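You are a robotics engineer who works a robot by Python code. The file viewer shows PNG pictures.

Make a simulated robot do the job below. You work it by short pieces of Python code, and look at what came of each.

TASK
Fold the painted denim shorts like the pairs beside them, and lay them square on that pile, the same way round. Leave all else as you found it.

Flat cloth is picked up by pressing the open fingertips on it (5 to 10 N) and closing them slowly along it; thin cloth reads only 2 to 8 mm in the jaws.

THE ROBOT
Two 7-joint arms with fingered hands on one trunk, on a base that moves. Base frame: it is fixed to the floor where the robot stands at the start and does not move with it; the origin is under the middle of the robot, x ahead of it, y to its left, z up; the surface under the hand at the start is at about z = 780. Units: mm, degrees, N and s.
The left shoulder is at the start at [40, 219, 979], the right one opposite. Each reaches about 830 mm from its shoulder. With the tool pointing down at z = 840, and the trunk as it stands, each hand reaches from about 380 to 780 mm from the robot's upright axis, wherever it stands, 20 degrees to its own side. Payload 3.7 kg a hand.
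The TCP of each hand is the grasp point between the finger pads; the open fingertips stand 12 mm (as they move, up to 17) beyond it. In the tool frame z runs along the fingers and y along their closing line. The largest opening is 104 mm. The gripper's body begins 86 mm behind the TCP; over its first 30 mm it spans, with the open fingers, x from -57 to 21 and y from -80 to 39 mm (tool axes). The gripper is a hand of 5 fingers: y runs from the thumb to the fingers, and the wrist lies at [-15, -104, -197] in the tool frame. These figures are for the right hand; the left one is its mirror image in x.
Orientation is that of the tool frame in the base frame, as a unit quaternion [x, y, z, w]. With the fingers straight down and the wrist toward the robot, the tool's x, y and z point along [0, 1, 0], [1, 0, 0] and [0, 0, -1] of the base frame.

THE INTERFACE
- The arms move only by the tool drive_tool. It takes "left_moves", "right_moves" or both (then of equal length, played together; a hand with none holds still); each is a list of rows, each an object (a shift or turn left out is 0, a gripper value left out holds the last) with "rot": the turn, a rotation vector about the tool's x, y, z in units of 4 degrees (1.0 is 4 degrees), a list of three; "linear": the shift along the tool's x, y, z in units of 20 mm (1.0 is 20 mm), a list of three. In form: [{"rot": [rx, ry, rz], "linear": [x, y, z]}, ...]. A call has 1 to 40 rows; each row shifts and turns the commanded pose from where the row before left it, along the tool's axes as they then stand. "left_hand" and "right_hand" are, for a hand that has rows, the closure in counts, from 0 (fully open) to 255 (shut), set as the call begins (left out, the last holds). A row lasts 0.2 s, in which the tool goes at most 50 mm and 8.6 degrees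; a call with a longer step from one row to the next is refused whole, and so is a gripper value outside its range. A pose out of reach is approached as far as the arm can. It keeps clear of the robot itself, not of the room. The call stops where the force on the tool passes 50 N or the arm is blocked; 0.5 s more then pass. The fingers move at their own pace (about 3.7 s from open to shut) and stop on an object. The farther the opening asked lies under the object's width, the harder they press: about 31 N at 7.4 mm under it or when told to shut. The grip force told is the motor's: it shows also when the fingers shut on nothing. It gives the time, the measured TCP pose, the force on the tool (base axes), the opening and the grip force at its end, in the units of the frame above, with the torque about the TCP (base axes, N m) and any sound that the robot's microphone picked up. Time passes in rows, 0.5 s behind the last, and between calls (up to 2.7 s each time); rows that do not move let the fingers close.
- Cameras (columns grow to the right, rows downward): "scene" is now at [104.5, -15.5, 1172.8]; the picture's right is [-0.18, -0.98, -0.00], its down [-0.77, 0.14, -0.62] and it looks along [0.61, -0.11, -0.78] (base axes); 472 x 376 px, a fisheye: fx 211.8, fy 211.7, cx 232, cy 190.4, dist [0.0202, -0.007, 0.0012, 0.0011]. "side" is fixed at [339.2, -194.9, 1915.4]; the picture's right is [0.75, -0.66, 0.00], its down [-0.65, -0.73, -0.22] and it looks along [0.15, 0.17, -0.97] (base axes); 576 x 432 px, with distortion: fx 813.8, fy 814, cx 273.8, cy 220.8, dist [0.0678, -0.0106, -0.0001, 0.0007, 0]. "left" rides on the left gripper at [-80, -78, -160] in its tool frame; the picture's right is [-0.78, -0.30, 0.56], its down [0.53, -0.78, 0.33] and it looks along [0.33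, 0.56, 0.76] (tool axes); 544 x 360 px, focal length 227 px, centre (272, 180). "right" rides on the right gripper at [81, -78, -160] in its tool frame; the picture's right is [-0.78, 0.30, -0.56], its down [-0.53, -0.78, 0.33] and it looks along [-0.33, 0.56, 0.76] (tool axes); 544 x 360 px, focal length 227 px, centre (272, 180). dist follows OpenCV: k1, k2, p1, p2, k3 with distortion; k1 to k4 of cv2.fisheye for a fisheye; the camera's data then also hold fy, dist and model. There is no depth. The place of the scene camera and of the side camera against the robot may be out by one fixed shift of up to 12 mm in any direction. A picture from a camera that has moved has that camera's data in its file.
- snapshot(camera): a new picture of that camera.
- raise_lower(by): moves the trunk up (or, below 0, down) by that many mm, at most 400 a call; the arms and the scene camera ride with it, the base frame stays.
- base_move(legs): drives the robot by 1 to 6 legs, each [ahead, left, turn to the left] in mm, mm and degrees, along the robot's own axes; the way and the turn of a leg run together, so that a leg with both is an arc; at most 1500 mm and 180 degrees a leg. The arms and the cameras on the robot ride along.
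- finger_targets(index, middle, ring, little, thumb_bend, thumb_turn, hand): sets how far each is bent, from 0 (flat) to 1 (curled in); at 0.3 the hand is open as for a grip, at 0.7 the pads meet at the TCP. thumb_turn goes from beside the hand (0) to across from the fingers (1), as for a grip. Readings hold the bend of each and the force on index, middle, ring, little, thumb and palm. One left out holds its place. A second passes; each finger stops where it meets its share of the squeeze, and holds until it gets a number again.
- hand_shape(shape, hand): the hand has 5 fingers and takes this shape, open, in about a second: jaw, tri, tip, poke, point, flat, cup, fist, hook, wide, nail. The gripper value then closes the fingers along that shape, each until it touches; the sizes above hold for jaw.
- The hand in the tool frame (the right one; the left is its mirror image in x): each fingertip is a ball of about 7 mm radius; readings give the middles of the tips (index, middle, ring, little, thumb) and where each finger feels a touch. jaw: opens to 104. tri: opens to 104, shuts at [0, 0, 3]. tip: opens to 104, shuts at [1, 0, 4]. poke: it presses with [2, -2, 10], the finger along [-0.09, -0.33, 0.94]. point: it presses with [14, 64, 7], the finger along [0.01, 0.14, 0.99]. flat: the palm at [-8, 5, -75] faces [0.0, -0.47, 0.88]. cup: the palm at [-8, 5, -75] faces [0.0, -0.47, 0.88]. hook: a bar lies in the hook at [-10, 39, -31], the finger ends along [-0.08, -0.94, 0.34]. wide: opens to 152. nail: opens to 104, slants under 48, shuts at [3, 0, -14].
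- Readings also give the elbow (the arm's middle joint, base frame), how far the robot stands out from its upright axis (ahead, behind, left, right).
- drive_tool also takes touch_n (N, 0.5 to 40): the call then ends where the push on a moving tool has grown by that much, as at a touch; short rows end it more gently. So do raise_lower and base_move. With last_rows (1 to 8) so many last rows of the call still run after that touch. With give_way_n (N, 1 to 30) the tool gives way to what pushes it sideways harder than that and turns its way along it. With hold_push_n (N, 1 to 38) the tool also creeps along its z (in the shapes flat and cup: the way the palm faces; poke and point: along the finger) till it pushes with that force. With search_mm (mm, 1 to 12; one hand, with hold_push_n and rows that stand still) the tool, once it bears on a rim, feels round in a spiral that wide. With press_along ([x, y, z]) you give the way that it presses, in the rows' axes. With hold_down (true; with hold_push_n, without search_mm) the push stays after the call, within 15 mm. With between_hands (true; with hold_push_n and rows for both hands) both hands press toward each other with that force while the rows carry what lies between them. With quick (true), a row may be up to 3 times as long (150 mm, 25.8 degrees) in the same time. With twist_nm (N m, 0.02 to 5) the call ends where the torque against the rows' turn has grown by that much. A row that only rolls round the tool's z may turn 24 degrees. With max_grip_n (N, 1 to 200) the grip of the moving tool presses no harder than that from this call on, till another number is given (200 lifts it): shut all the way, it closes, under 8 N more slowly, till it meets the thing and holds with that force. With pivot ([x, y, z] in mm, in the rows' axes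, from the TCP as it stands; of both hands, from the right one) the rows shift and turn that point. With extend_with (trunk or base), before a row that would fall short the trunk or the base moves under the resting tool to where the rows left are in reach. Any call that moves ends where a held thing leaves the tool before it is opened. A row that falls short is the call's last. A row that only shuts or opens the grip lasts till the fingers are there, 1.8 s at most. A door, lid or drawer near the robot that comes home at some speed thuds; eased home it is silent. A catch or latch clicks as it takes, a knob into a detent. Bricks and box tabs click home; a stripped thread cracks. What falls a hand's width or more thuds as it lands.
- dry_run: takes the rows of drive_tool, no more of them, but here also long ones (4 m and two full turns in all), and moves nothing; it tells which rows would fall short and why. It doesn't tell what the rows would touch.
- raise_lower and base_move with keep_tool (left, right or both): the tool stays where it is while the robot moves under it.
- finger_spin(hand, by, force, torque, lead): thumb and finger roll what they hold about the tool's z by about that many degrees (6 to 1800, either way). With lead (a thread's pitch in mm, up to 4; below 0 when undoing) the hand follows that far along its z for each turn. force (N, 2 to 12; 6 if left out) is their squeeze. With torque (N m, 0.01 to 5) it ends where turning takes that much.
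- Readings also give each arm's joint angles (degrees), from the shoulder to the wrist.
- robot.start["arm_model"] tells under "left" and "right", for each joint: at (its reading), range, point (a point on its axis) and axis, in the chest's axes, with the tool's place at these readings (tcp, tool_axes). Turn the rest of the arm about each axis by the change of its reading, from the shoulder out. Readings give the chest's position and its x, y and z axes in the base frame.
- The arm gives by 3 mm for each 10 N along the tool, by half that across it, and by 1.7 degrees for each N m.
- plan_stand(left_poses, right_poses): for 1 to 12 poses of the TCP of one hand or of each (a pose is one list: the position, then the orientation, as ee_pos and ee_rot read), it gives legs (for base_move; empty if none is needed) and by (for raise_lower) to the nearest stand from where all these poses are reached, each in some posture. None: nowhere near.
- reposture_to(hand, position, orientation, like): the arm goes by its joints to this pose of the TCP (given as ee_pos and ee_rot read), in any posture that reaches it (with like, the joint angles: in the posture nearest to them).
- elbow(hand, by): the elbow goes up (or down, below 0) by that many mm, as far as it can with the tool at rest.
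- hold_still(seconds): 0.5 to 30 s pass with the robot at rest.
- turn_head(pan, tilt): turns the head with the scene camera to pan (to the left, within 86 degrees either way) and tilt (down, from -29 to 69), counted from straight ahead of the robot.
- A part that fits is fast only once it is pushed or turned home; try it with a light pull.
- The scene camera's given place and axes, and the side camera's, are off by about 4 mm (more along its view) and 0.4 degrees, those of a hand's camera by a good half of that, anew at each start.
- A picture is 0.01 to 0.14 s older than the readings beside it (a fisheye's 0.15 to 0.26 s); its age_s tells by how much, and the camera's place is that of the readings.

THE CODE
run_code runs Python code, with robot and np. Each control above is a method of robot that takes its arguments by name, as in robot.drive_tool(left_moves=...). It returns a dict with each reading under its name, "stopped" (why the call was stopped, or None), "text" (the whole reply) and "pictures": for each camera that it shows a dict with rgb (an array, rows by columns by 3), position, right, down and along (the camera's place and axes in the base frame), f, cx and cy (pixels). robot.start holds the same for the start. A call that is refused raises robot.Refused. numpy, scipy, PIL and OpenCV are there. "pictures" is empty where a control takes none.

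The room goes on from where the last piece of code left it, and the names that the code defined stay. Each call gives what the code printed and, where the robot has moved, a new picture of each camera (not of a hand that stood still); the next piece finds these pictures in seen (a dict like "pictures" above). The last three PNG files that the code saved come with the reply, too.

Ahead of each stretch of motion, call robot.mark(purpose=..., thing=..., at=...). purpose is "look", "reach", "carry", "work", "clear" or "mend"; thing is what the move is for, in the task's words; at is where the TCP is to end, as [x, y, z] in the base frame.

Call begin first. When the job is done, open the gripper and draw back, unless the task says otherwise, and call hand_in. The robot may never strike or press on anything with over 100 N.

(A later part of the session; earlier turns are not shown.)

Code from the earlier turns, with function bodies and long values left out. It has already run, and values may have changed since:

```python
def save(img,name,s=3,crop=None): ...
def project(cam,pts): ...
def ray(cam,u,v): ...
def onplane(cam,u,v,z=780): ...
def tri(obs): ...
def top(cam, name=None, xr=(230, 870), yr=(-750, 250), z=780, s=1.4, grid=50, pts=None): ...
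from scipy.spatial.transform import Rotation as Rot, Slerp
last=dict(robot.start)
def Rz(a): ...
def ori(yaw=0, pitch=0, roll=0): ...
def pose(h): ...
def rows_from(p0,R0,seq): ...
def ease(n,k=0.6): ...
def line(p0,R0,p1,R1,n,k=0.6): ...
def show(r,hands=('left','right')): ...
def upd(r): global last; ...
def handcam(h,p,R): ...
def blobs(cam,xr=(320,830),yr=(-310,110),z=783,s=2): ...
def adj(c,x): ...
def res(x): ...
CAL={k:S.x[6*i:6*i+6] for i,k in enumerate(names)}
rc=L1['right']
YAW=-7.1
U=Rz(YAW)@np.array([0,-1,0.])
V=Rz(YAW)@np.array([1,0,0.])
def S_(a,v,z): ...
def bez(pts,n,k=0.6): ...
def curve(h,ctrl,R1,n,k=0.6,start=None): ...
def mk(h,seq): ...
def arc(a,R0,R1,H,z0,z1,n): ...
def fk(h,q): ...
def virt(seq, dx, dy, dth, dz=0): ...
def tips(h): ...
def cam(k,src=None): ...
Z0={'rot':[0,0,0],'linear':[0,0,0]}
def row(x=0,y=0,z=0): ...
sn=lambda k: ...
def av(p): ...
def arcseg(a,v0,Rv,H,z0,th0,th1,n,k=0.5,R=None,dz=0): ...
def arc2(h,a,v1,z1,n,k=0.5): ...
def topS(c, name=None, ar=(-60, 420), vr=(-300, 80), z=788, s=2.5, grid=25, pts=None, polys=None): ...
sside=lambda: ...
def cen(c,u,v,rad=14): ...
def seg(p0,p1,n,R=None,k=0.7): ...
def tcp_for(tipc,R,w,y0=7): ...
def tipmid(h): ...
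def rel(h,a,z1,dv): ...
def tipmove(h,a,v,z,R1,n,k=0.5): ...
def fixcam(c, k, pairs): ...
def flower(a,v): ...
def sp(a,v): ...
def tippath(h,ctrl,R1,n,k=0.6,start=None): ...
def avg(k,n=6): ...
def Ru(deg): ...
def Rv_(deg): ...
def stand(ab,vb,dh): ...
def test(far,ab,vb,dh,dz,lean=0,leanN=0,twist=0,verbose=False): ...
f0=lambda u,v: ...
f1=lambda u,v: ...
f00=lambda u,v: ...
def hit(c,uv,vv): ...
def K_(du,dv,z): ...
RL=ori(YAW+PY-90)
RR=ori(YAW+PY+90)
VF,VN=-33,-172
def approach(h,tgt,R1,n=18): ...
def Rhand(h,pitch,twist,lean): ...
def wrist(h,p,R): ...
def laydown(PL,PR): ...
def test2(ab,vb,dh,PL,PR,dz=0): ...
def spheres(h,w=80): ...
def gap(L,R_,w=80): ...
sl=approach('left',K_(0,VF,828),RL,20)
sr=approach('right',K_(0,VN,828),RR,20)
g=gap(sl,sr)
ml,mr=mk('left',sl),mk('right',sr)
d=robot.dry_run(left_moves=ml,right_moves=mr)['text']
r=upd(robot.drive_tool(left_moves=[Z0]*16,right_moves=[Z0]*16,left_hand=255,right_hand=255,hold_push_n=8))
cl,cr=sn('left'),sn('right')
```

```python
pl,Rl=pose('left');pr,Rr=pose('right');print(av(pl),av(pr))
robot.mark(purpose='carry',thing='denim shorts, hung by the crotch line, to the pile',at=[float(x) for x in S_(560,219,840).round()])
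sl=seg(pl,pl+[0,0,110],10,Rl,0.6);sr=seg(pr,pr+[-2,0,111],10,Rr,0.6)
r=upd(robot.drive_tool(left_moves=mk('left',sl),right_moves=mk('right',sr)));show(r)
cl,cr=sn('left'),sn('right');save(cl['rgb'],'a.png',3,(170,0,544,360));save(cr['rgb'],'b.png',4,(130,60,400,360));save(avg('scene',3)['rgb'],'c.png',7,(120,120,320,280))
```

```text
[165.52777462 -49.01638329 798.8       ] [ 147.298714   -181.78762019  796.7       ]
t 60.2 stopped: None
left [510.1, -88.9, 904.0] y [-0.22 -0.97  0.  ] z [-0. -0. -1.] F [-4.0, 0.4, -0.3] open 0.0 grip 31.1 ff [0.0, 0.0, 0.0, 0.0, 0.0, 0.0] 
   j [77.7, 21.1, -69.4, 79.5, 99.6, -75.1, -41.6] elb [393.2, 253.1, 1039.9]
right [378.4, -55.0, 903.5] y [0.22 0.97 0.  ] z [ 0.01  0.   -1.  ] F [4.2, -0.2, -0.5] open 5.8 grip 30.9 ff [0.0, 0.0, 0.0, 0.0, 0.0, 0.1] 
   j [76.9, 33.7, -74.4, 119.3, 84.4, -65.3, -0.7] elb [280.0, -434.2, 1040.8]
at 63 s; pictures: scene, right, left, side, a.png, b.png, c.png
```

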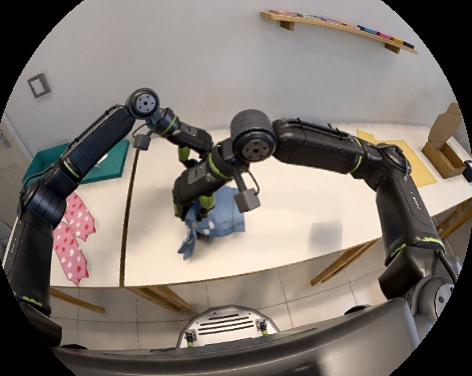

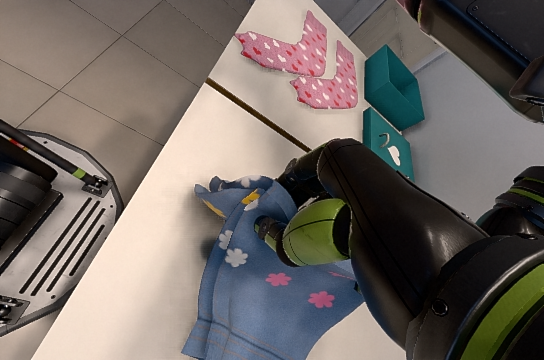

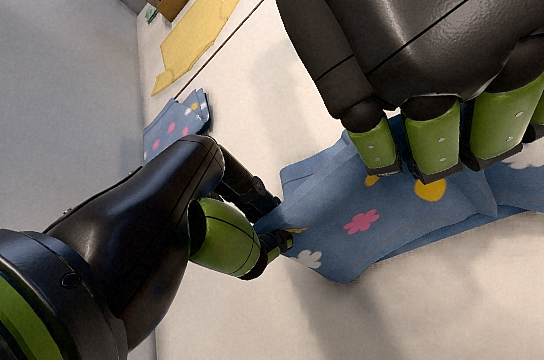

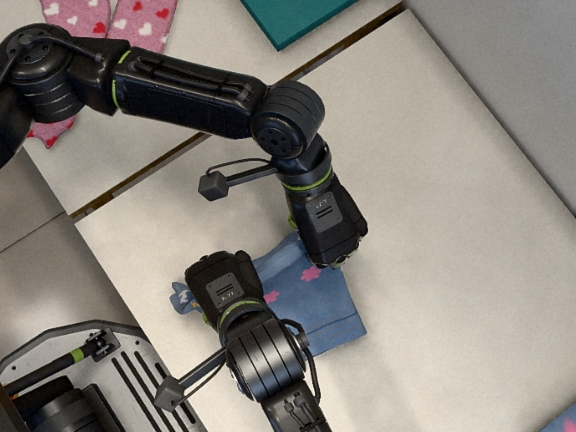

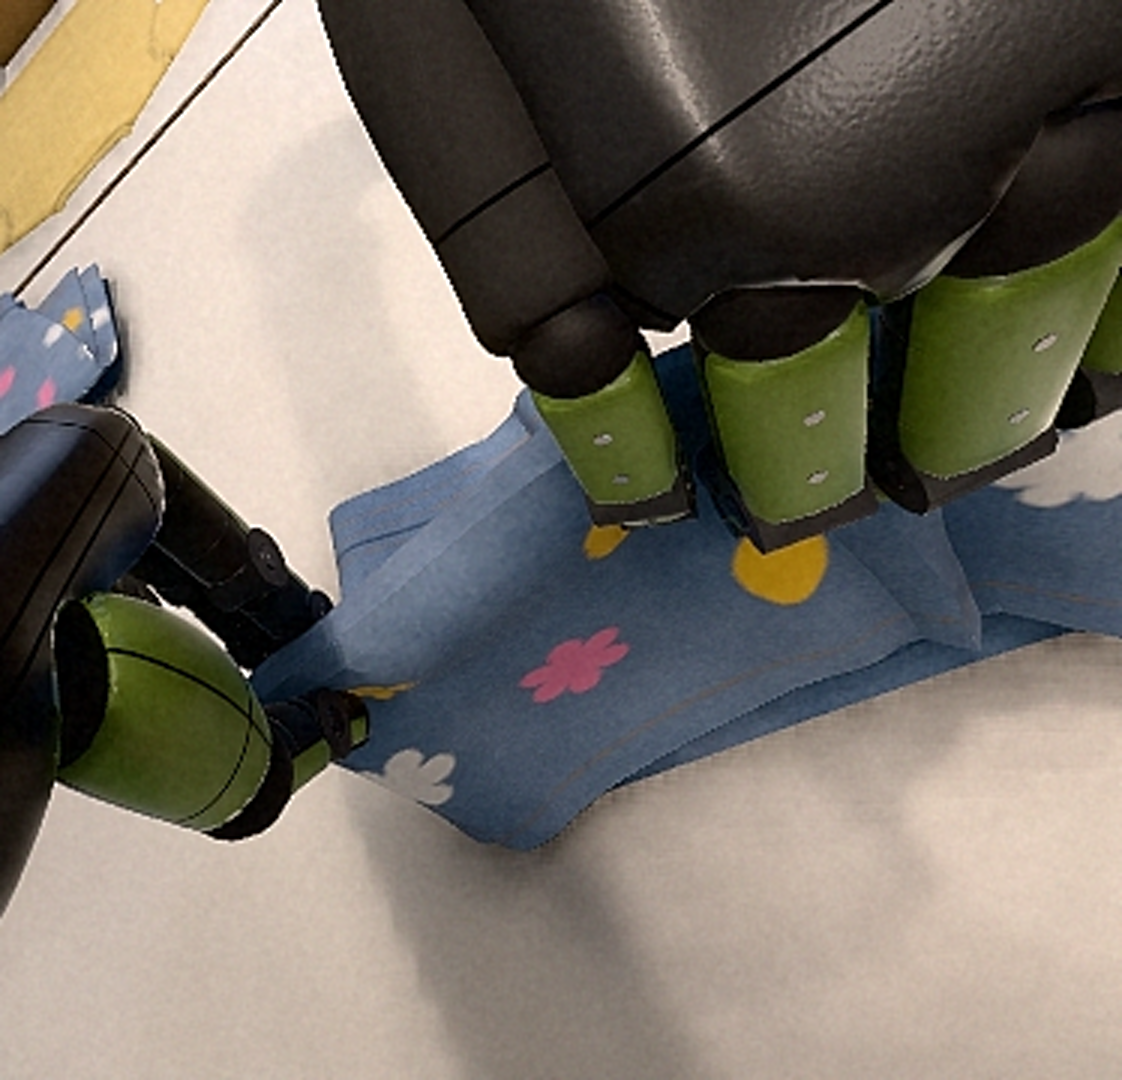

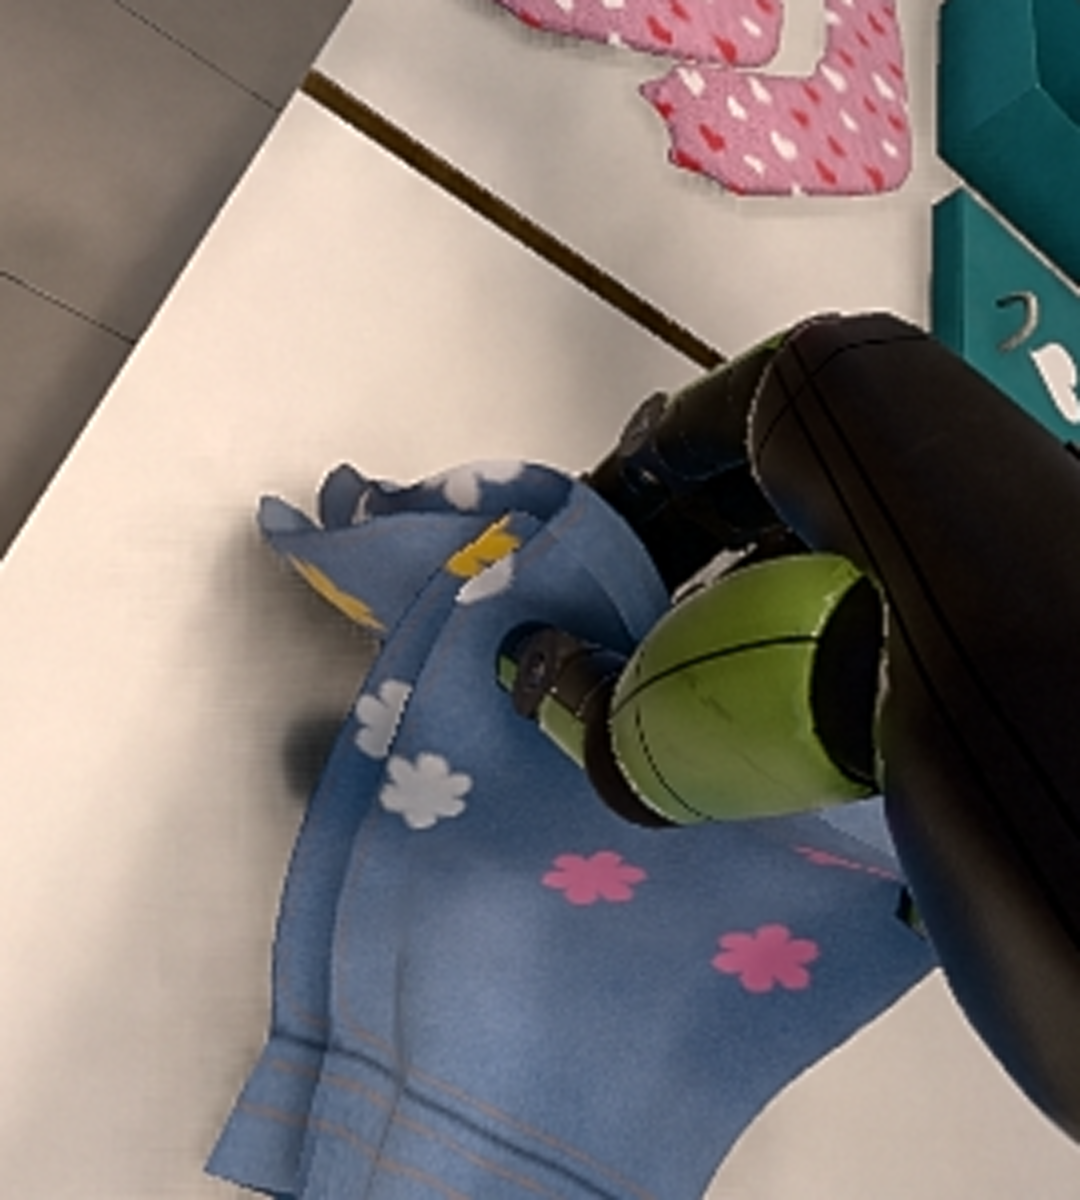

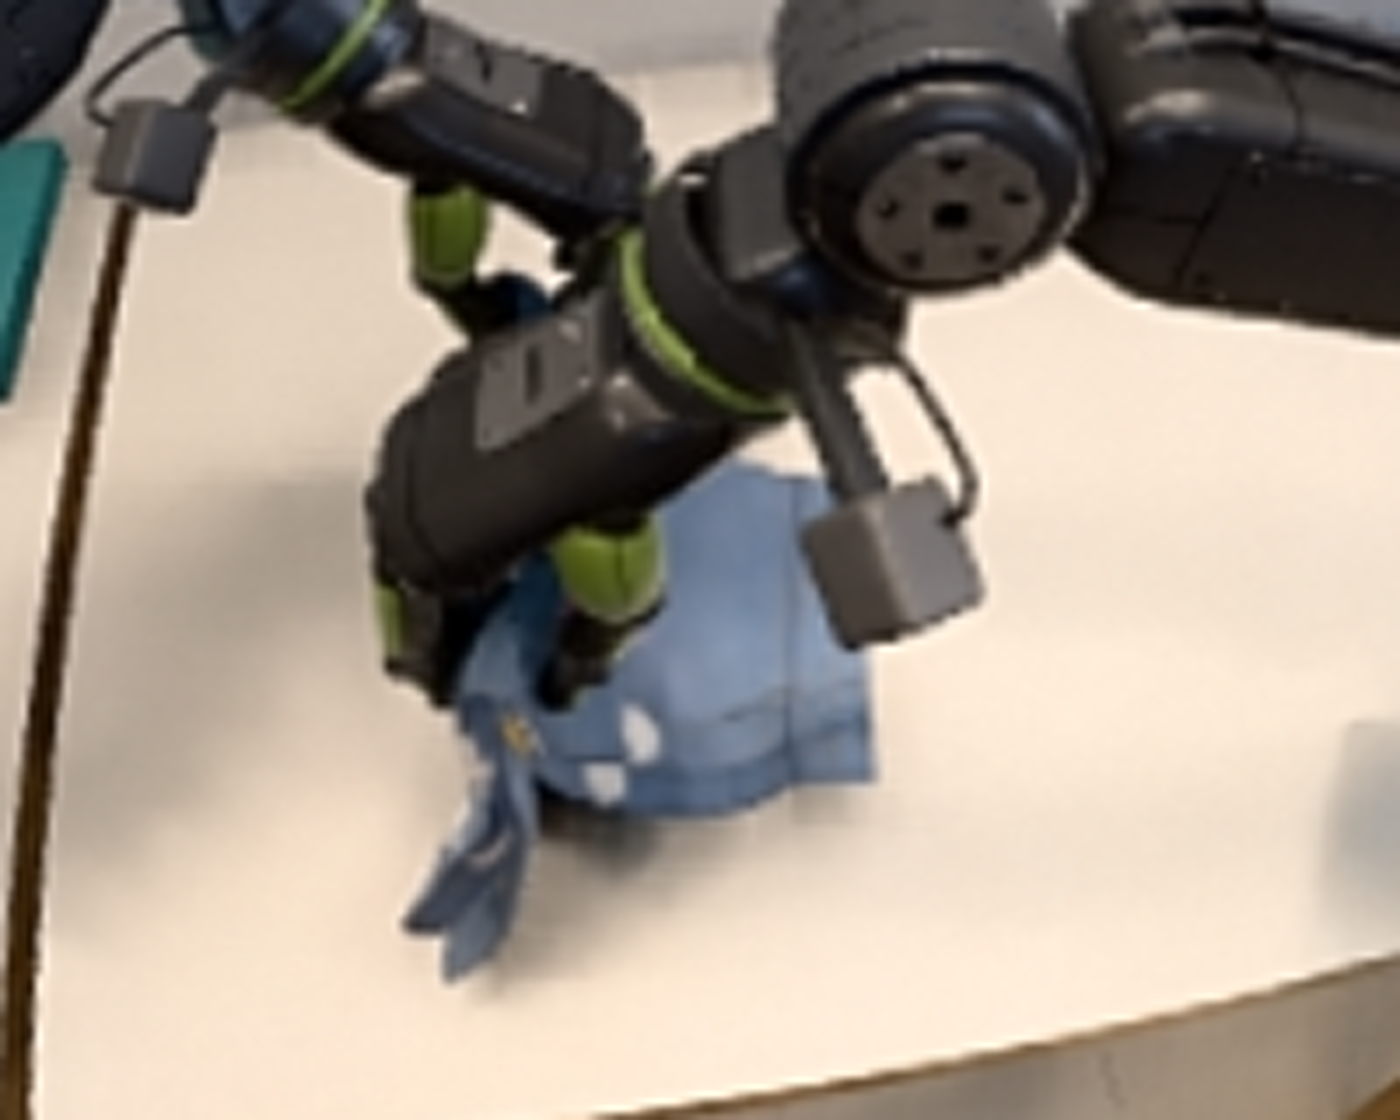

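```python
LOC={'left':np.array([1.5,-7.3,3.]),'right':np.array([1.,6.5,3.])}
def pinch(h): p,R=pose(h);return p+R@LOC[h]
PLp,PRp=av(pinch('left')),av(pinch('right'));print(PLp,PRp,np.linalg.norm(PLp-PRp))
SEP=np.linalg.norm(PLp-PRp)-3
def both(a,vfar,z,pl_,pr_,ang=0):
    A=Rz(ang)@Rhand('left',*pl_);B_=Rz(ang)@Rhand('right',*pr_)
    c=S_(a,vfar-SEP/2,z);d=Rz(ang)@V*SEP/2
    return (c+d-A@LOC['left'],A),(c-d-B_@LOC['right'],B_)
def plan(keys): 
    q=[both(*k) for k in keys];return [x[0] for x in q],[x[1] for x in q]
def test3(st,keys):
    L,R_=plan(keys);seqs={}
    for h,b in(('left',L),('right',R_)):
        vb_=virt(b,*stand(*st));seqs[h]=line(*pose(h),*vb_[0],8,0)+vb_[1:]
    print(st,robot.dry_run(left_moves=mk('left',seqs['left']),right_moves=mk('right',seqs['right']))['text'].split('\nleft fing')[0])
    print('   gap',gap(seqs['left'],seqs['right'],10),'wrists L',[wrist('left',*q).round().tolist() for q in L[1::3]],'R',[wrist('right',*q).round().tolist() for q in R_[1::3]])
def keys(t0,l0,rp):
    return [(720,190,1025,(25,t0,l0),(rp,0,0)),(755,219,1015,(25,t0,l0),(rp,0,0)),(755,219,985,(25,t0,l0),(rp,0,0)),(685,219,925,(25,t0*.8,l0*.7),(rp,0,0)),(590,219,842,(25,t0*.5,l0*.4),(rp,0,0)),(553,219,838,(25,t0*.4,l0*.4),(rp,0,0)),(480,205,880,(25,t0*.4,l0*.4),(rp,0,0))]
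for st in[(500,-455,-20),(505,-460,-25),(490,-450,-25)]:
    for k in[(12,8,-20),(5,5,-20)]: test3(st,keys(*k))
```

```text
[157.66437951 -47.19415404 900.98122932] [ 140.83545565 -184.61218046  900.51111337] 138.44546823361097
(500, -455, -20) right hand would fall short: row 14 (row 14: joint 2 at its end (1 is at the shoulder); short by 54.0 mm and 0.0 degrees; no clear posture reaches the last pose from here; it does with the base 200.0 mm ahead and 0.0 to the left; with extend_with the robot looks for a place from which the rows are in reach)
   gap [31. 28. 26. 25. 22. 20. 19. 18. 18. 18. 23. 30. 31. 31.] wrists L [[584.0, 177.0, 1151.0], [417.0, 207.0, 982.0]] R [[790.0, 100.0, 1241.0], [625.0, 100.0, 1068.0]]
(500, -455, -20) right hand would fall short: row 14 (row 14: joint 2 at its end (1 is at the shoulder); short by 54.0 mm and 0.0 degrees; no clear posture reaches the last pose from here; it does with the base 200.0 mm ahead and 0.0 to the left; with extend_with the robot looks for a place from which the rows are in reach)
   gap [33. 31. 30. 30. 29. 28. 27. 27. 27. 27. 31. 34. 35. 35.] wrists L [[582.0, 205.0, 1155.0], [417.0, 220.0, 983.0]] R [[790.0, 100.0, 1241.0], [625.0, 100.0, 1068.0]]
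(505, -460, -25) right hand would fall short: row 9, 10, 11, 12, 13, 14 (row 9: the arm is stretched; short by 39.0 mm and 0.0 degrees; no clear posture reaches the last pose from here; it does with the base 141.0 mm ahead and 141.0 to the left; with extend_with the robot looks for a place from which the rows are in reach)
   gap [31. 28. 26. 24. 22. 20. 18. 18. 18. 18. 23. 30. 31. 31.] wrists L [[584.0, 177.0, 1151.0], [417.0, 207.0, 982.0]] R [[790.0, 100.0, 1241.0], [625.0, 100.0, 1068.0]]
(505, -460, -25) right hand would fall short: row 9, 10, 11, 12, 13, 14 (row 9: the arm is stretched; short by 39.0 mm and 0.0 degrees; no clear posture reaches the last pose from here; it does with the base 141.0 mm ahead and 141.0 to the left; with extend_with the robot looks for a place from which the rows are in reach)
   gap [32. 31. 30. 29. 28. 27. 27. 27. 27. 27. 31. 34. 35. 35.] wrists L [[582.0, 205.0, 1155.0], [417.0, 220.0, 983.0]] R [[790.0, 100.0, 1241.0], [625.0, 100.0, 1068.0]]
(490, -450, -25) right hand would fall short: row 9, 10, 13, 14 (row 9: joint 4 at its end (1 is at the shoulder); short by 24.0 mm and 0.0 degrees; no clear posture reaches the last pose from here; it does with the base 141.0 mm ahead and 141.0 to the left; with extend_with the robot looks for a place from which the rows are in reach)
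   gap [31. 28. 26. 24. 22. 20. 18. 18. 18. 18. 23. 30. 31. 31.] wrists L [[584.0, 177.0, 1151.0], [417.0, 207.0, 982.0]] R [[790.0, 100.0, 1241.0], [625.0, 100.0, 1068.0]]
(490, -450, -25) right hand would fall short: row 9, 10, 13, 14 (row 9: joint 4 at its end (1 is at the shoulder); short by 24.0 mm and 0.0 degrees; no clear posture reaches the last pose from here; it does with the base 141.0 mm ahead and 141.0 to the left; with extend_with the robot looks for a place from which the rows are in reach)
   gap [32. 31. 30. 29. 28. 27. 27. 27. 27. 27. 31. 34. 35. 35.] wrists L [[582.0, 205.0, 1155.0], [417.0, 220.0, 983.0]] R [[790.0, 100.0, 1241.0], [625.0, 100.0, 1068.0]]
at 63 s; pictures: scene, side
```

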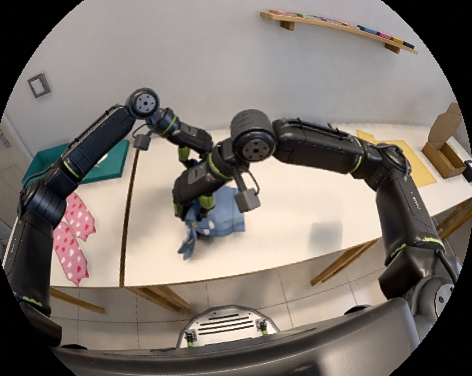

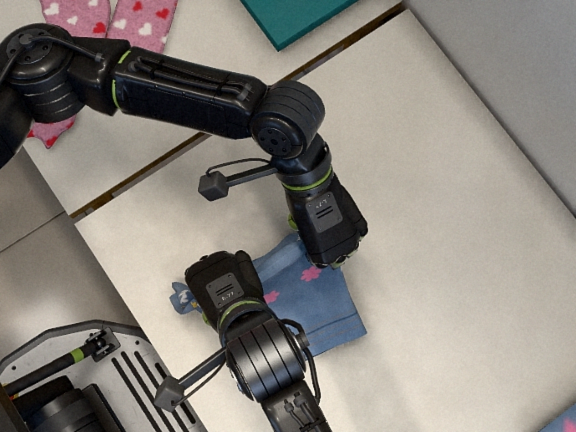

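```python
def keys(t0,l0,rp,rl):
    return [(720,190,1025,(25,t0,l0),(rp,0,rl)),(755,219,1015,(25,t0,l0),(rp,0,rl)),(755,219,985,(25,t0,l0),(rp,0,rl)),(685,219,925,(25,t0,l0),(rp,0,rl)),(590,219,842,(25,t0*.7,l0*.7),(rp,0,rl)),(545,225,838,(25,t0*.7,l0*.7),(rp,0,rl)),(500,219,850,(25,t0*.7,l0*.7),(rp,0,rl)),(495,190,900,(25,t0*.7,l0*.7),(rp,0,rl))]
for st in[(500,-455,-15),(495,-455,-17),(500,-465,-15),(500,-455,-12)]:
    for k in[(8,6,-20,0),(8,6,-20,6)]: print(k,end=' ');test3(st,keys(*k))
```

```text
(8, 6, -20, 0) (500, -455, -15) left hand would fall short: row 9, 10 (row 9: the arm is stretched; short by 12.0 mm and 0.0 degrees; another posture of the arm reaches the last pose; with extend_with the robot looks for a place from which the rows are in reach)
   gap [32. 30. 29. 28. 28. 26. 25. 24. 24. 24. 24. 28. 28. 28. 28.] wrists L [[583.0, 194.0, 1154.0], [417.0, 205.0, 982.0], [322.0, 176.0, 1040.0]] R [[790.0, 100.0, 1241.0], [625.0, 100.0, 1068.0], [530.0, 71.0, 1126.0]]
(8, 6, -20, 6) (500, -455, -15) left hand would fall short: row 9, 10 (row 9: the arm is stretched; short by 12.0 mm and 0.0 degrees; another posture of the arm reaches the last pose; with extend_with the robot looks for a place from which the rows are in reach)
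   gap [32. 30. 28. 27. 27. 26. 26. 26. 26. 26. 26. 30. 30. 30. 30.] wrists L [[583.0, 194.0, 1154.0], [417.0, 205.0, 982.0], [322.0, 176.0, 1040.0]] R [[790.0, 76.0, 1241.0], [625.0, 76.0, 1068.0], [530.0, 47.0, 1126.0]]
(8, 6, -20, 0) (495, -455, -17) left hand would fall short: row 9, 10 (row 9: the arm is stretched; short by 6.0 mm and 0.0 degrees; another posture of the arm reaches the last pose; with extend_with the robot looks for a place from which the rows are in reach)
   gap [32. 30. 29. 28. 28. 26. 25. 24. 24. 24. 24. 28. 28. 28. 28.] wrists L [[583.0, 194.0, 1154.0], [417.0, 205.0, 982.0], [322.0, 176.0, 1040.0]] R [[790.0, 100.0, 1241.0], [625.0, 100.0, 1068.0], [530.0, 71.0, 1126.0]]
(8, 6, -20, 6) (495, -455, -17) left hand would fall short: row 9, 10 (row 9: the arm is stretched; short by 6.0 mm and 0.0 degrees; another posture of the arm reaches the last pose; with extend_with the robot looks for a place from which the rows are in reach)
   gap [32. 30. 28. 27. 27. 26. 26. 26. 26. 26. 26. 30. 30. 30. 30.] wrists L [[583.0, 194.0, 1154.0], [417.0, 205.0, 982.0], [322.0, 176.0, 1040.0]] R [[790.0, 76.0, 1241.0], [625.0, 76.0, 1068.0], [530.0, 47.0, 1126.0]]
(8, 6, -20, 0) (500, -465, -15) left hand would fall short: row 9, 10, 11 (row 9: the arm is stretched; short by 23.0 mm and 0.0 degrees; another posture of the arm reaches the last pose; with extend_with the robot looks for a place from which the rows are in reach)
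   gap [32. 30. 29. 28. 28. 26. 25. 24. 24. 24. 24. 28. 28. 28. 28.] wrists L [[583.0, 194.0, 1154.0], [417.0, 205.0, 982.0], [322.0, 176.0, 1040.0]] R [[790.0, 100.0, 1241.0], [625.0, 100.0, 1068.0], [530.0, 71.0, 1126.0]]
(8, 6, -20, 6) (500, -465, -15) left hand would fall short: row 9, 10, 11 (row 9: the arm is stretched; short by 23.0 mm and 0.0 degrees; another posture of the arm reaches the last pose; with extend_with the robot looks for a place from which the rows are in reach)
   gap [32. 30. 28. 27. 27. 26. 26. 26. 26. 26. 26. 30. 30. 30. 30.] wrists L [[583.0, 194.0, 1154.0], [417.0, 205.0, 982.0], [322.0, 176.0, 1040.0]] R [[790.0, 76.0, 1241.0], [625.0, 76.0, 1068.0], [530.0, 47.0, 1126.0]]
(8, 6, -20, 0) (500, -455, -12) left hand would fall short: row 9, 10, 11 (row 9: the arm is stretched; short by 25.0 mm and 0.0 degrees; another posture of the arm reaches the last pose; with extend_with the robot looks for a place from which the rows are in reach)
   gap [33. 31. 29. 28. 28. 27. 25. 24. 24. 24. 24. 28. 28. 28. 28.] wrists L [[583.0, 194.0, 1154.0], [417.0, 205.0, 982.0], [322.0, 176.0, 1040.0]] R [[790.0, 100.0, 1241.0], [625.0, 100.0, 1068.0], [530.0, 71.0, 1126.0]]
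(8, 6, -20, 6) (500, -455, -12) left hand would fall short: row 9, 10, 11 (row 9: the arm is stretched; short by 25.0 mm and 0.0 degrees; another posture of the arm reaches the last pose; with extend_with the robot looks for a place from which the rows are in reach)
   gap [33. 30. 29. 28. 27. 26. 26. 26. 26. 26. 26. 30. 30. 30. 30.] wrists L [[583.0, 194.0, 1154.0], [417.0, 205.0, 982.0], [322.0, 176.0, 1040.0]] R [[790.0, 76.0, 1241.0], [625.0, 76.0, 1068.0], [530.0, 47.0, 1126.0]]
at 63 s; pictures: scene, side
```

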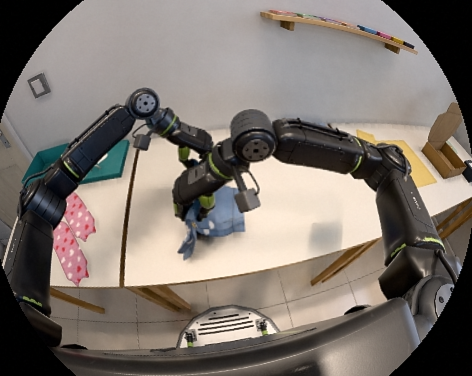

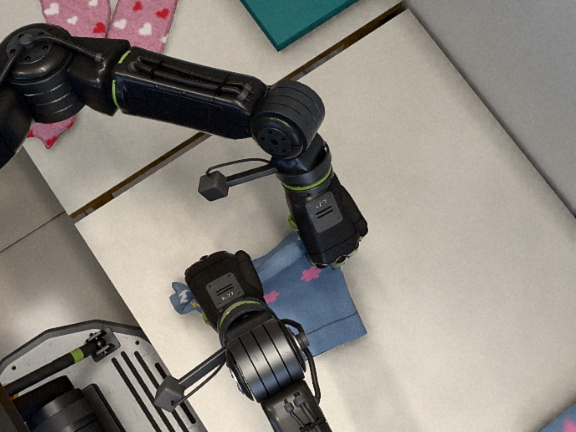

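```python
STB=(500,-453,-17)
def pinchpath(Lt,Rt,n,ctrl=None,k=0.6):
    # both pinch points along one curve, spacing kept; hands slerped
    out={'left':[],'right':[]};P0={h:pinch(h) for h in out};T={'left':Lt,'right':Rt}
    P1={h:T[h][0]+T[h][1]@LOC[h] for h in out}
    c0=(P0['left']+P0['right'])/2;c1=(P1['left']+P1['right'])/2
    d0=P0['left']-P0['right'];d1=P1['left']-P1['right']
    cs_=bez([c0]+(ctrl(c0,c1) if ctrl else [])+[c1],n,k)
    for c,t in zip(cs_,ease(n,k)):
        d=d0+(d1-d0)*t;d*=(np.linalg.norm(d0)+(np.linalg.norm(d1)-np.linalg.norm(d0))*min(1,3*t))/np.linalg.norm(d)
        for h,sg in(('left',1),('right',-1)):
            R=Slerp([0,1],Rot.from_matrix([pose(h)[1],T[h][1]]))(min(t,1)).as_matrix()
            out[h].append((c+sg*d/2-R@LOC[h],R))
    return out['left'],out['right']
Lc,Rc=both(725,190,1022,(25,12,8),(-20,0,3))
Lv,Rv=virt([Lc],*stand(*STB))[0],virt([Rc],*stand(*STB))[0];print(av(Lv[0]),av(Rv[0]))
sl,sr=pinchpath(Lv,Rv,17,lambda c0,c1:[c0+[0,0,120]+U*25])
print(gap(sl,sr,10))
d=robot.dry_run(left_moves=mk('left',sl),right_moves=mk('right',sr))['text'];print(d.split('\n')[0])
if d.startswith('every'):
    r=upd(robot.drive_tool(left_moves=mk('left',sl),right_moves=mk('right',sr)));show(r)
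    cl,cr=sn('left'),sn('right');save(cl['rgb'],'a.png',3,(170,0,544,360));save(cr['rgb'],'b.png',3,(60,30,400,360));save(avg('scene',3)['rgb'],'c.png',6,(120,30,340,230))
```

```text
[ 184.72122524  135.39221715 1027.69810819] [ 223.99560078    7.74565161 1027.08763458]
[34. 33. 31. 30. 28. 27. 25. 24. 24. 23. 22. 21. 20. 19. 19. 18. 18.]
every row is in reach
t 66.4 stopped: None
left [692.1, -131.9, 1028.2] y [ 0.28 -0.85  0.44] z [ 0.28 -0.37 -0.89] F [-4.7, -1.6, 0.0] open 0.0 grip 31.2 ff [0.1, 0.0, 0.0, 0.0, 0.0, 0.1] 
   j [83.0, 13.8, -59.1, 56.3, 90.8, -49.8, -33.9] elb [401.8, 214.1, 1070.1]
right [559.8, -153.9, 1026.6] y [-0.15  0.93 -0.34] z [ 0.11 -0.33 -0.94] F [4.3, 1.8, -1.2] open 4.3 grip 31.5 ff [0.0, 0.0, 0.1, 0.1, 0.0, 0.0] 
   j [98.6, 13.2, -73.3, 56.4, 100.8, -99.3, -60.0] elb [333.1, -333.1, 1150.0]
at 68 s; pictures: scene, right, left, side, a.png, b.png, c.png
```

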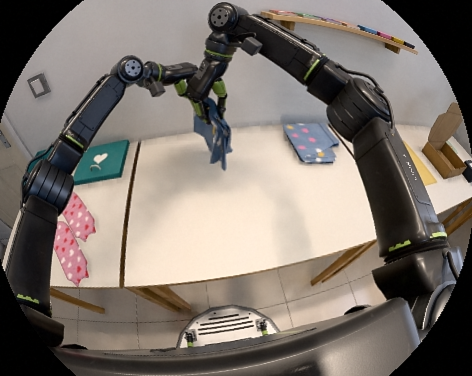

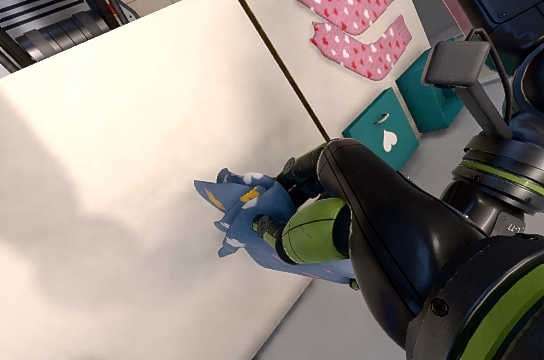

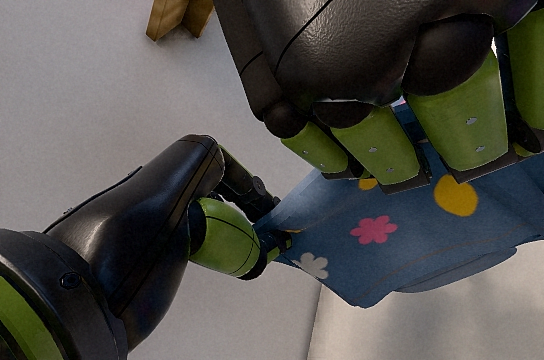

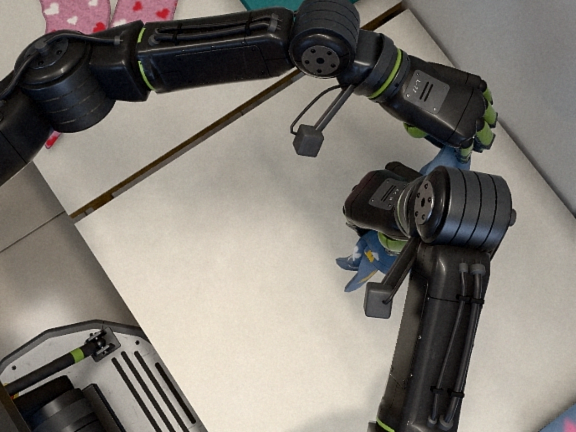

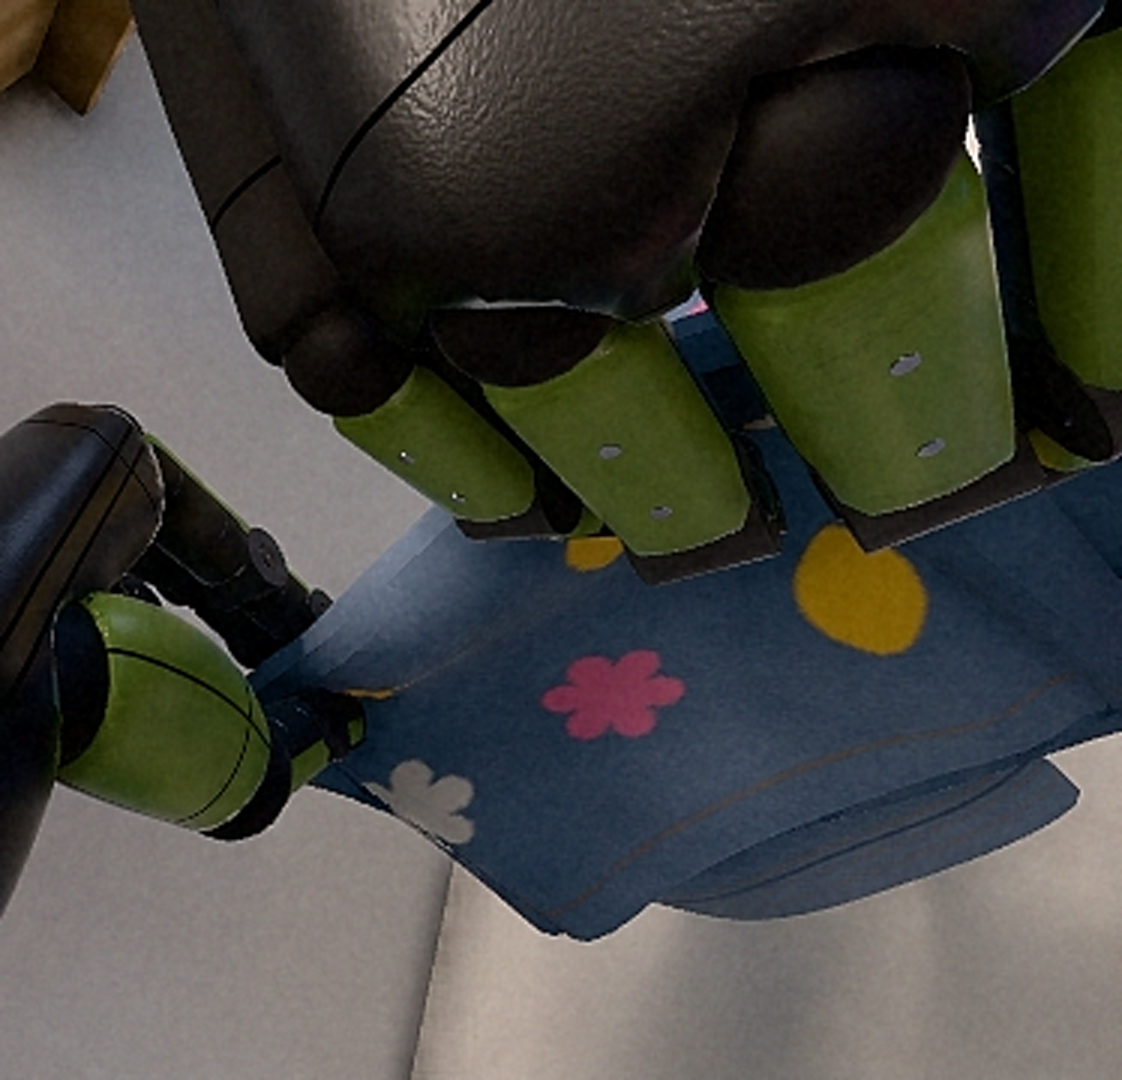

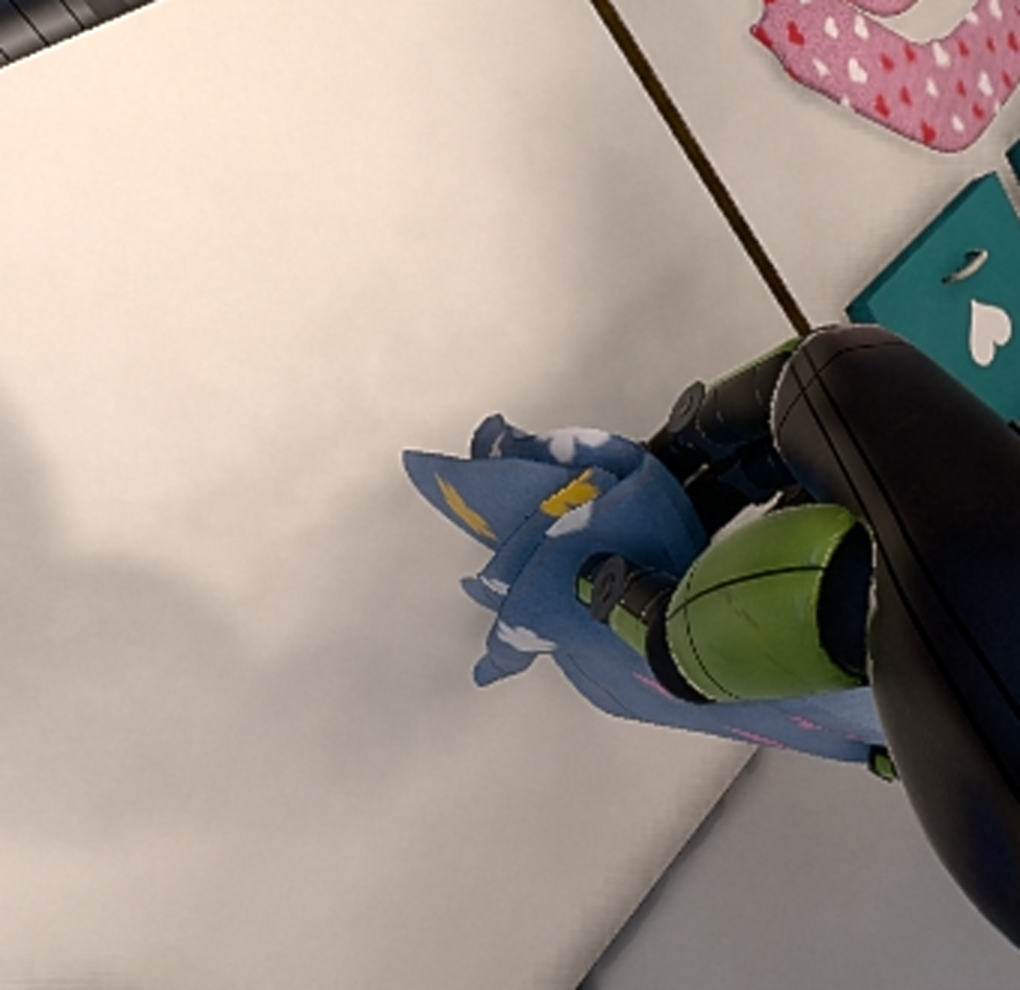

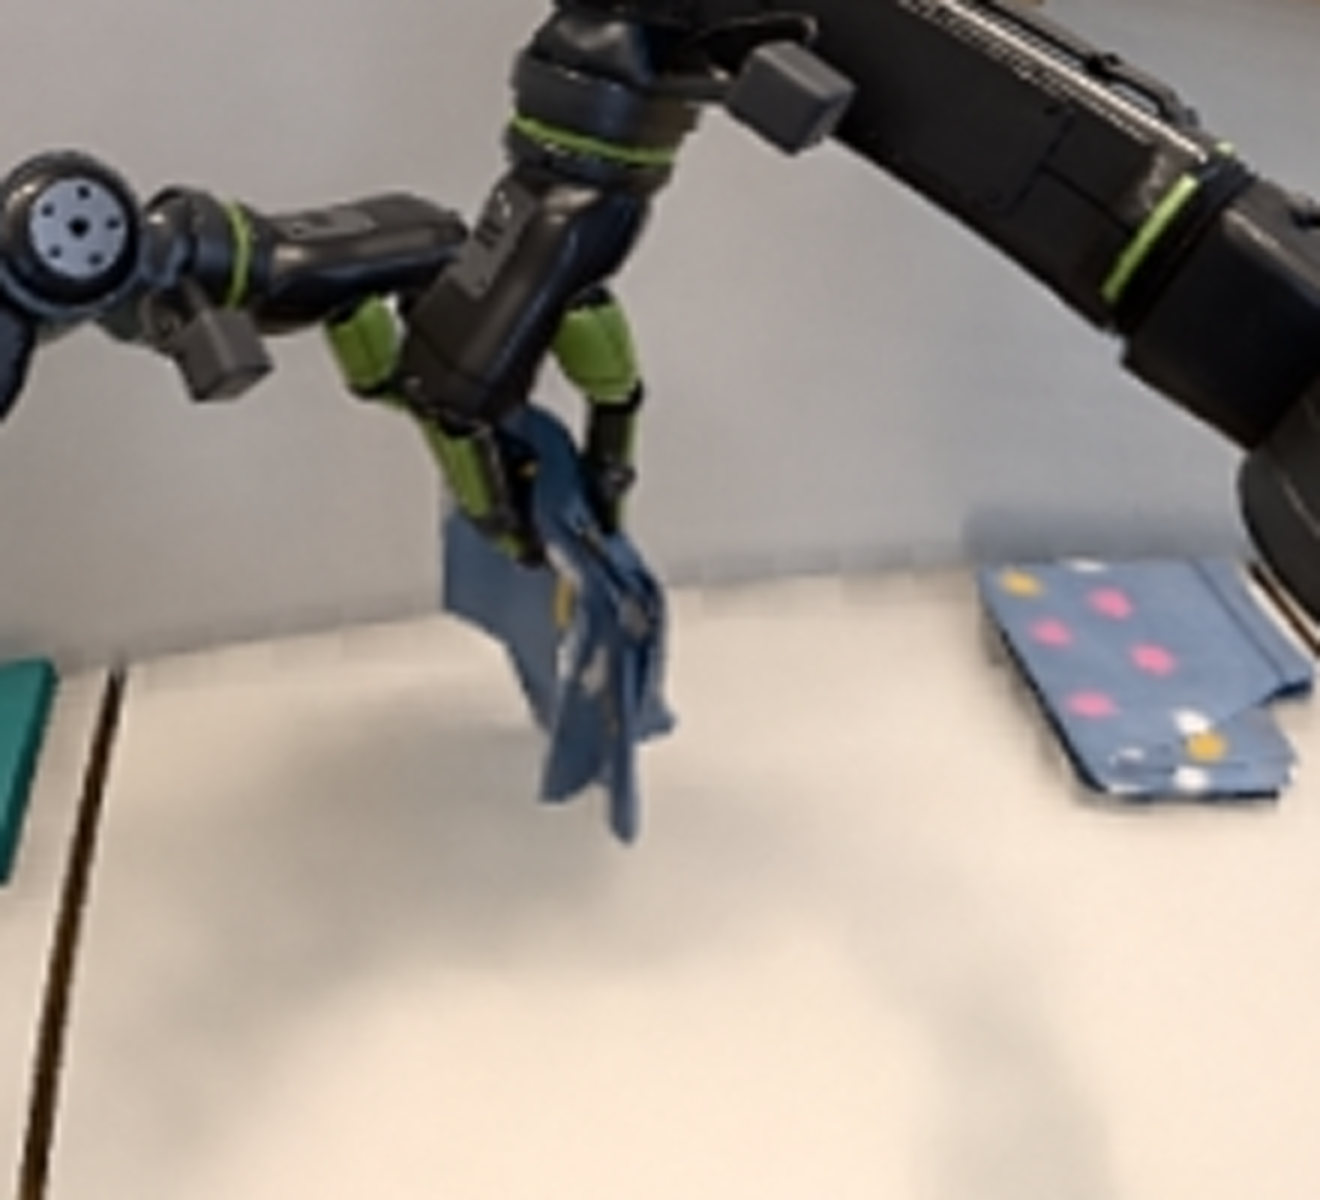

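```python
sc=adj(avg('scene',3),CAL['scene']);cs=sside()
fs=lambda u,v:(120+u/6-.42,30+v/6-.42);fr=lambda u,v:(60+u/3-.33,30+v/3-.33);fl=lambda u,v:(170+u/3-.33,v/3-.33)
print('pinches',av(pinch('left')).round(),av(pinch('right')).round())
for nm,o in [('inner hem near corner',[(sc,*fs(627,842)),(cr,*fr(404,452)),(cs,345,291)]),('outer hem near corner',[(sc,*fs(543,800)),(cr,*fr(495,415))]),('waist near (outer leg)',[(sc,*fs(675,722)),(cr,*fr(477,685))]),('waist near (inner leg)',[(cl,*fl(1078,795)),(cr,*fr(463,580))]),('hem far corner',[(sc,*fs(445,608)),(cl,*fl(585,940))])]:
    p,e=tri(o);print(nm,av(p).round(),np.round(e,1))
def leg_to(ab,vb,head):
    x,y,h=last['robot x, y, heading'];d=(S_(ab,vb,0)-[x,y,0]);th=head-h
    d=Rz(-h-th/2)@d;k=1 if abs(th)<1e-3 else np.radians(th/2)/np.sin(np.radians(th/2))
    return [float(round(d[0]*k,1)),float(round(d[1]*k,1)),float(round(th,1))]
lg=leg_to(452,-512,YAW-17);print(lg)
r=upd(robot.base_move(legs=[lg]));show(r);x,y,h=r['robot x, y, heading'];print(av([x,y,0]),h)
print('pinches',av(pinch('left')).round(),av(pinch('right')).round())
```

```text
pinches [ 179.  136. 1023.] [ 218.    6. 1022.]
inner hem near corner [228. -46. 892.] [0.7 0.2 0.5]
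outer hem near corner [192. -36. 914.] [0. 0.]
waist near (outer leg) [271.  67. 859.] [1.6 1.6]
waist near (inner leg) [239.  26. 826.] [5.8 5.8]
hem far corner [156. 128. 906.] [1.3 1.3]
[77.0, -289.5, -17.3]
t 70.1 stopped: None
left [615.8, -636.1, 1028.0] y [ 0.01 -0.9   0.44] z [ 0.16 -0.44 -0.89] F [-5.0, -0.2, -0.2] open 0.0 grip 31.0 ff [0.1, 0.0, 0.0, 0.1, 0.0, 0.0] 
   j [83.1, 13.6, -59.1, 56.0, 90.8, -49.8, -34.0] elb [447.1, -216.9, 1070.0]
right [482.6, -615.2, 1026.3] y [ 0.15  0.93 -0.34] z [ 0.   -0.34 -0.94] F [4.6, 0.1, -1.1] open 4.3 grip 31.5 ff [0.0, 0.0, 0.0, 0.0, 0.0, 0.0] 
   j [98.7, 13.2, -73.3, 56.4, 100.7, -99.3, -60.1] elb [211.1, -713.9, 1151.0]
[ 453.43187305 -515.81041721    0.        ] -25.1
pinches [ 689.  124. 1022.] [ 685.  -12. 1021.]
at 70 s; pictures: scene, right, left, side
```

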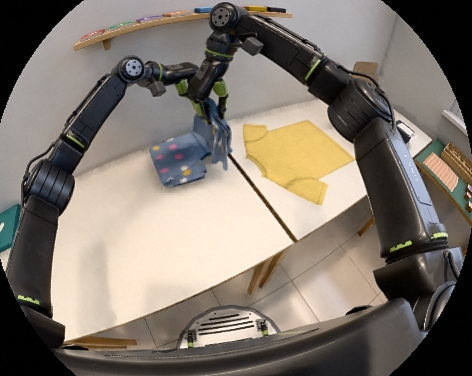

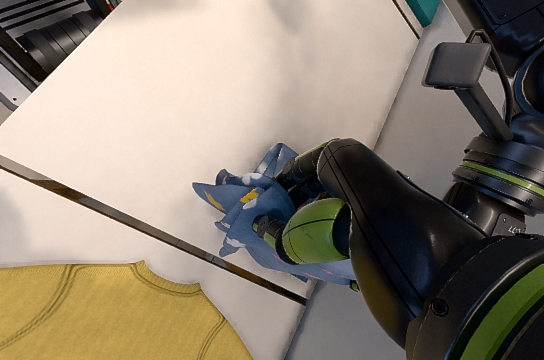

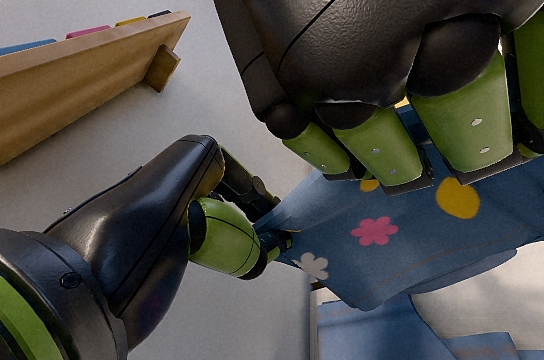

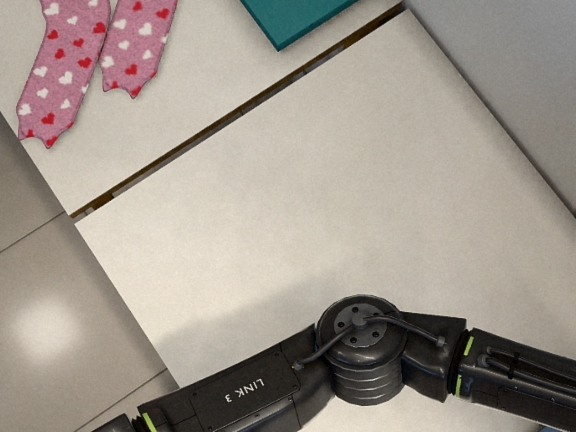

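```python
def scal(c):
    # scene calibration carried along with the base's turn
    T=Rz(last['robot x, y, heading'][2]-0.1);return adj(c,np.r_[T@CAL['scene'][:3],T@CAL['scene'][3:]])
sc=scal(avg('scene',4))
PILE=[(517,252),(517,58),(540,40),(649,28),(651,42),(662,42),(662,92),(694,108),(725,110),(730,254)]
topS(sc,'a.png',ar=(440,820),vr=(-20,320),z=812,s=3,polys=[PILE],pts=[np.array(p) for p in[(741.2,-495,0),(684.4,-487.2,0),(613.2,-475,0),(707.3,-550.3,0),(644.9,-545,0)]])
topS(rc,'b.png',ar=(440,820),vr=(-20,320),z=812,s=3,polys=[PILE])
save(sc['rgb'],'c.png',8,(160,230,320,360))
```

```text
at 74 s; pictures: a.png, b.png, c.png
```

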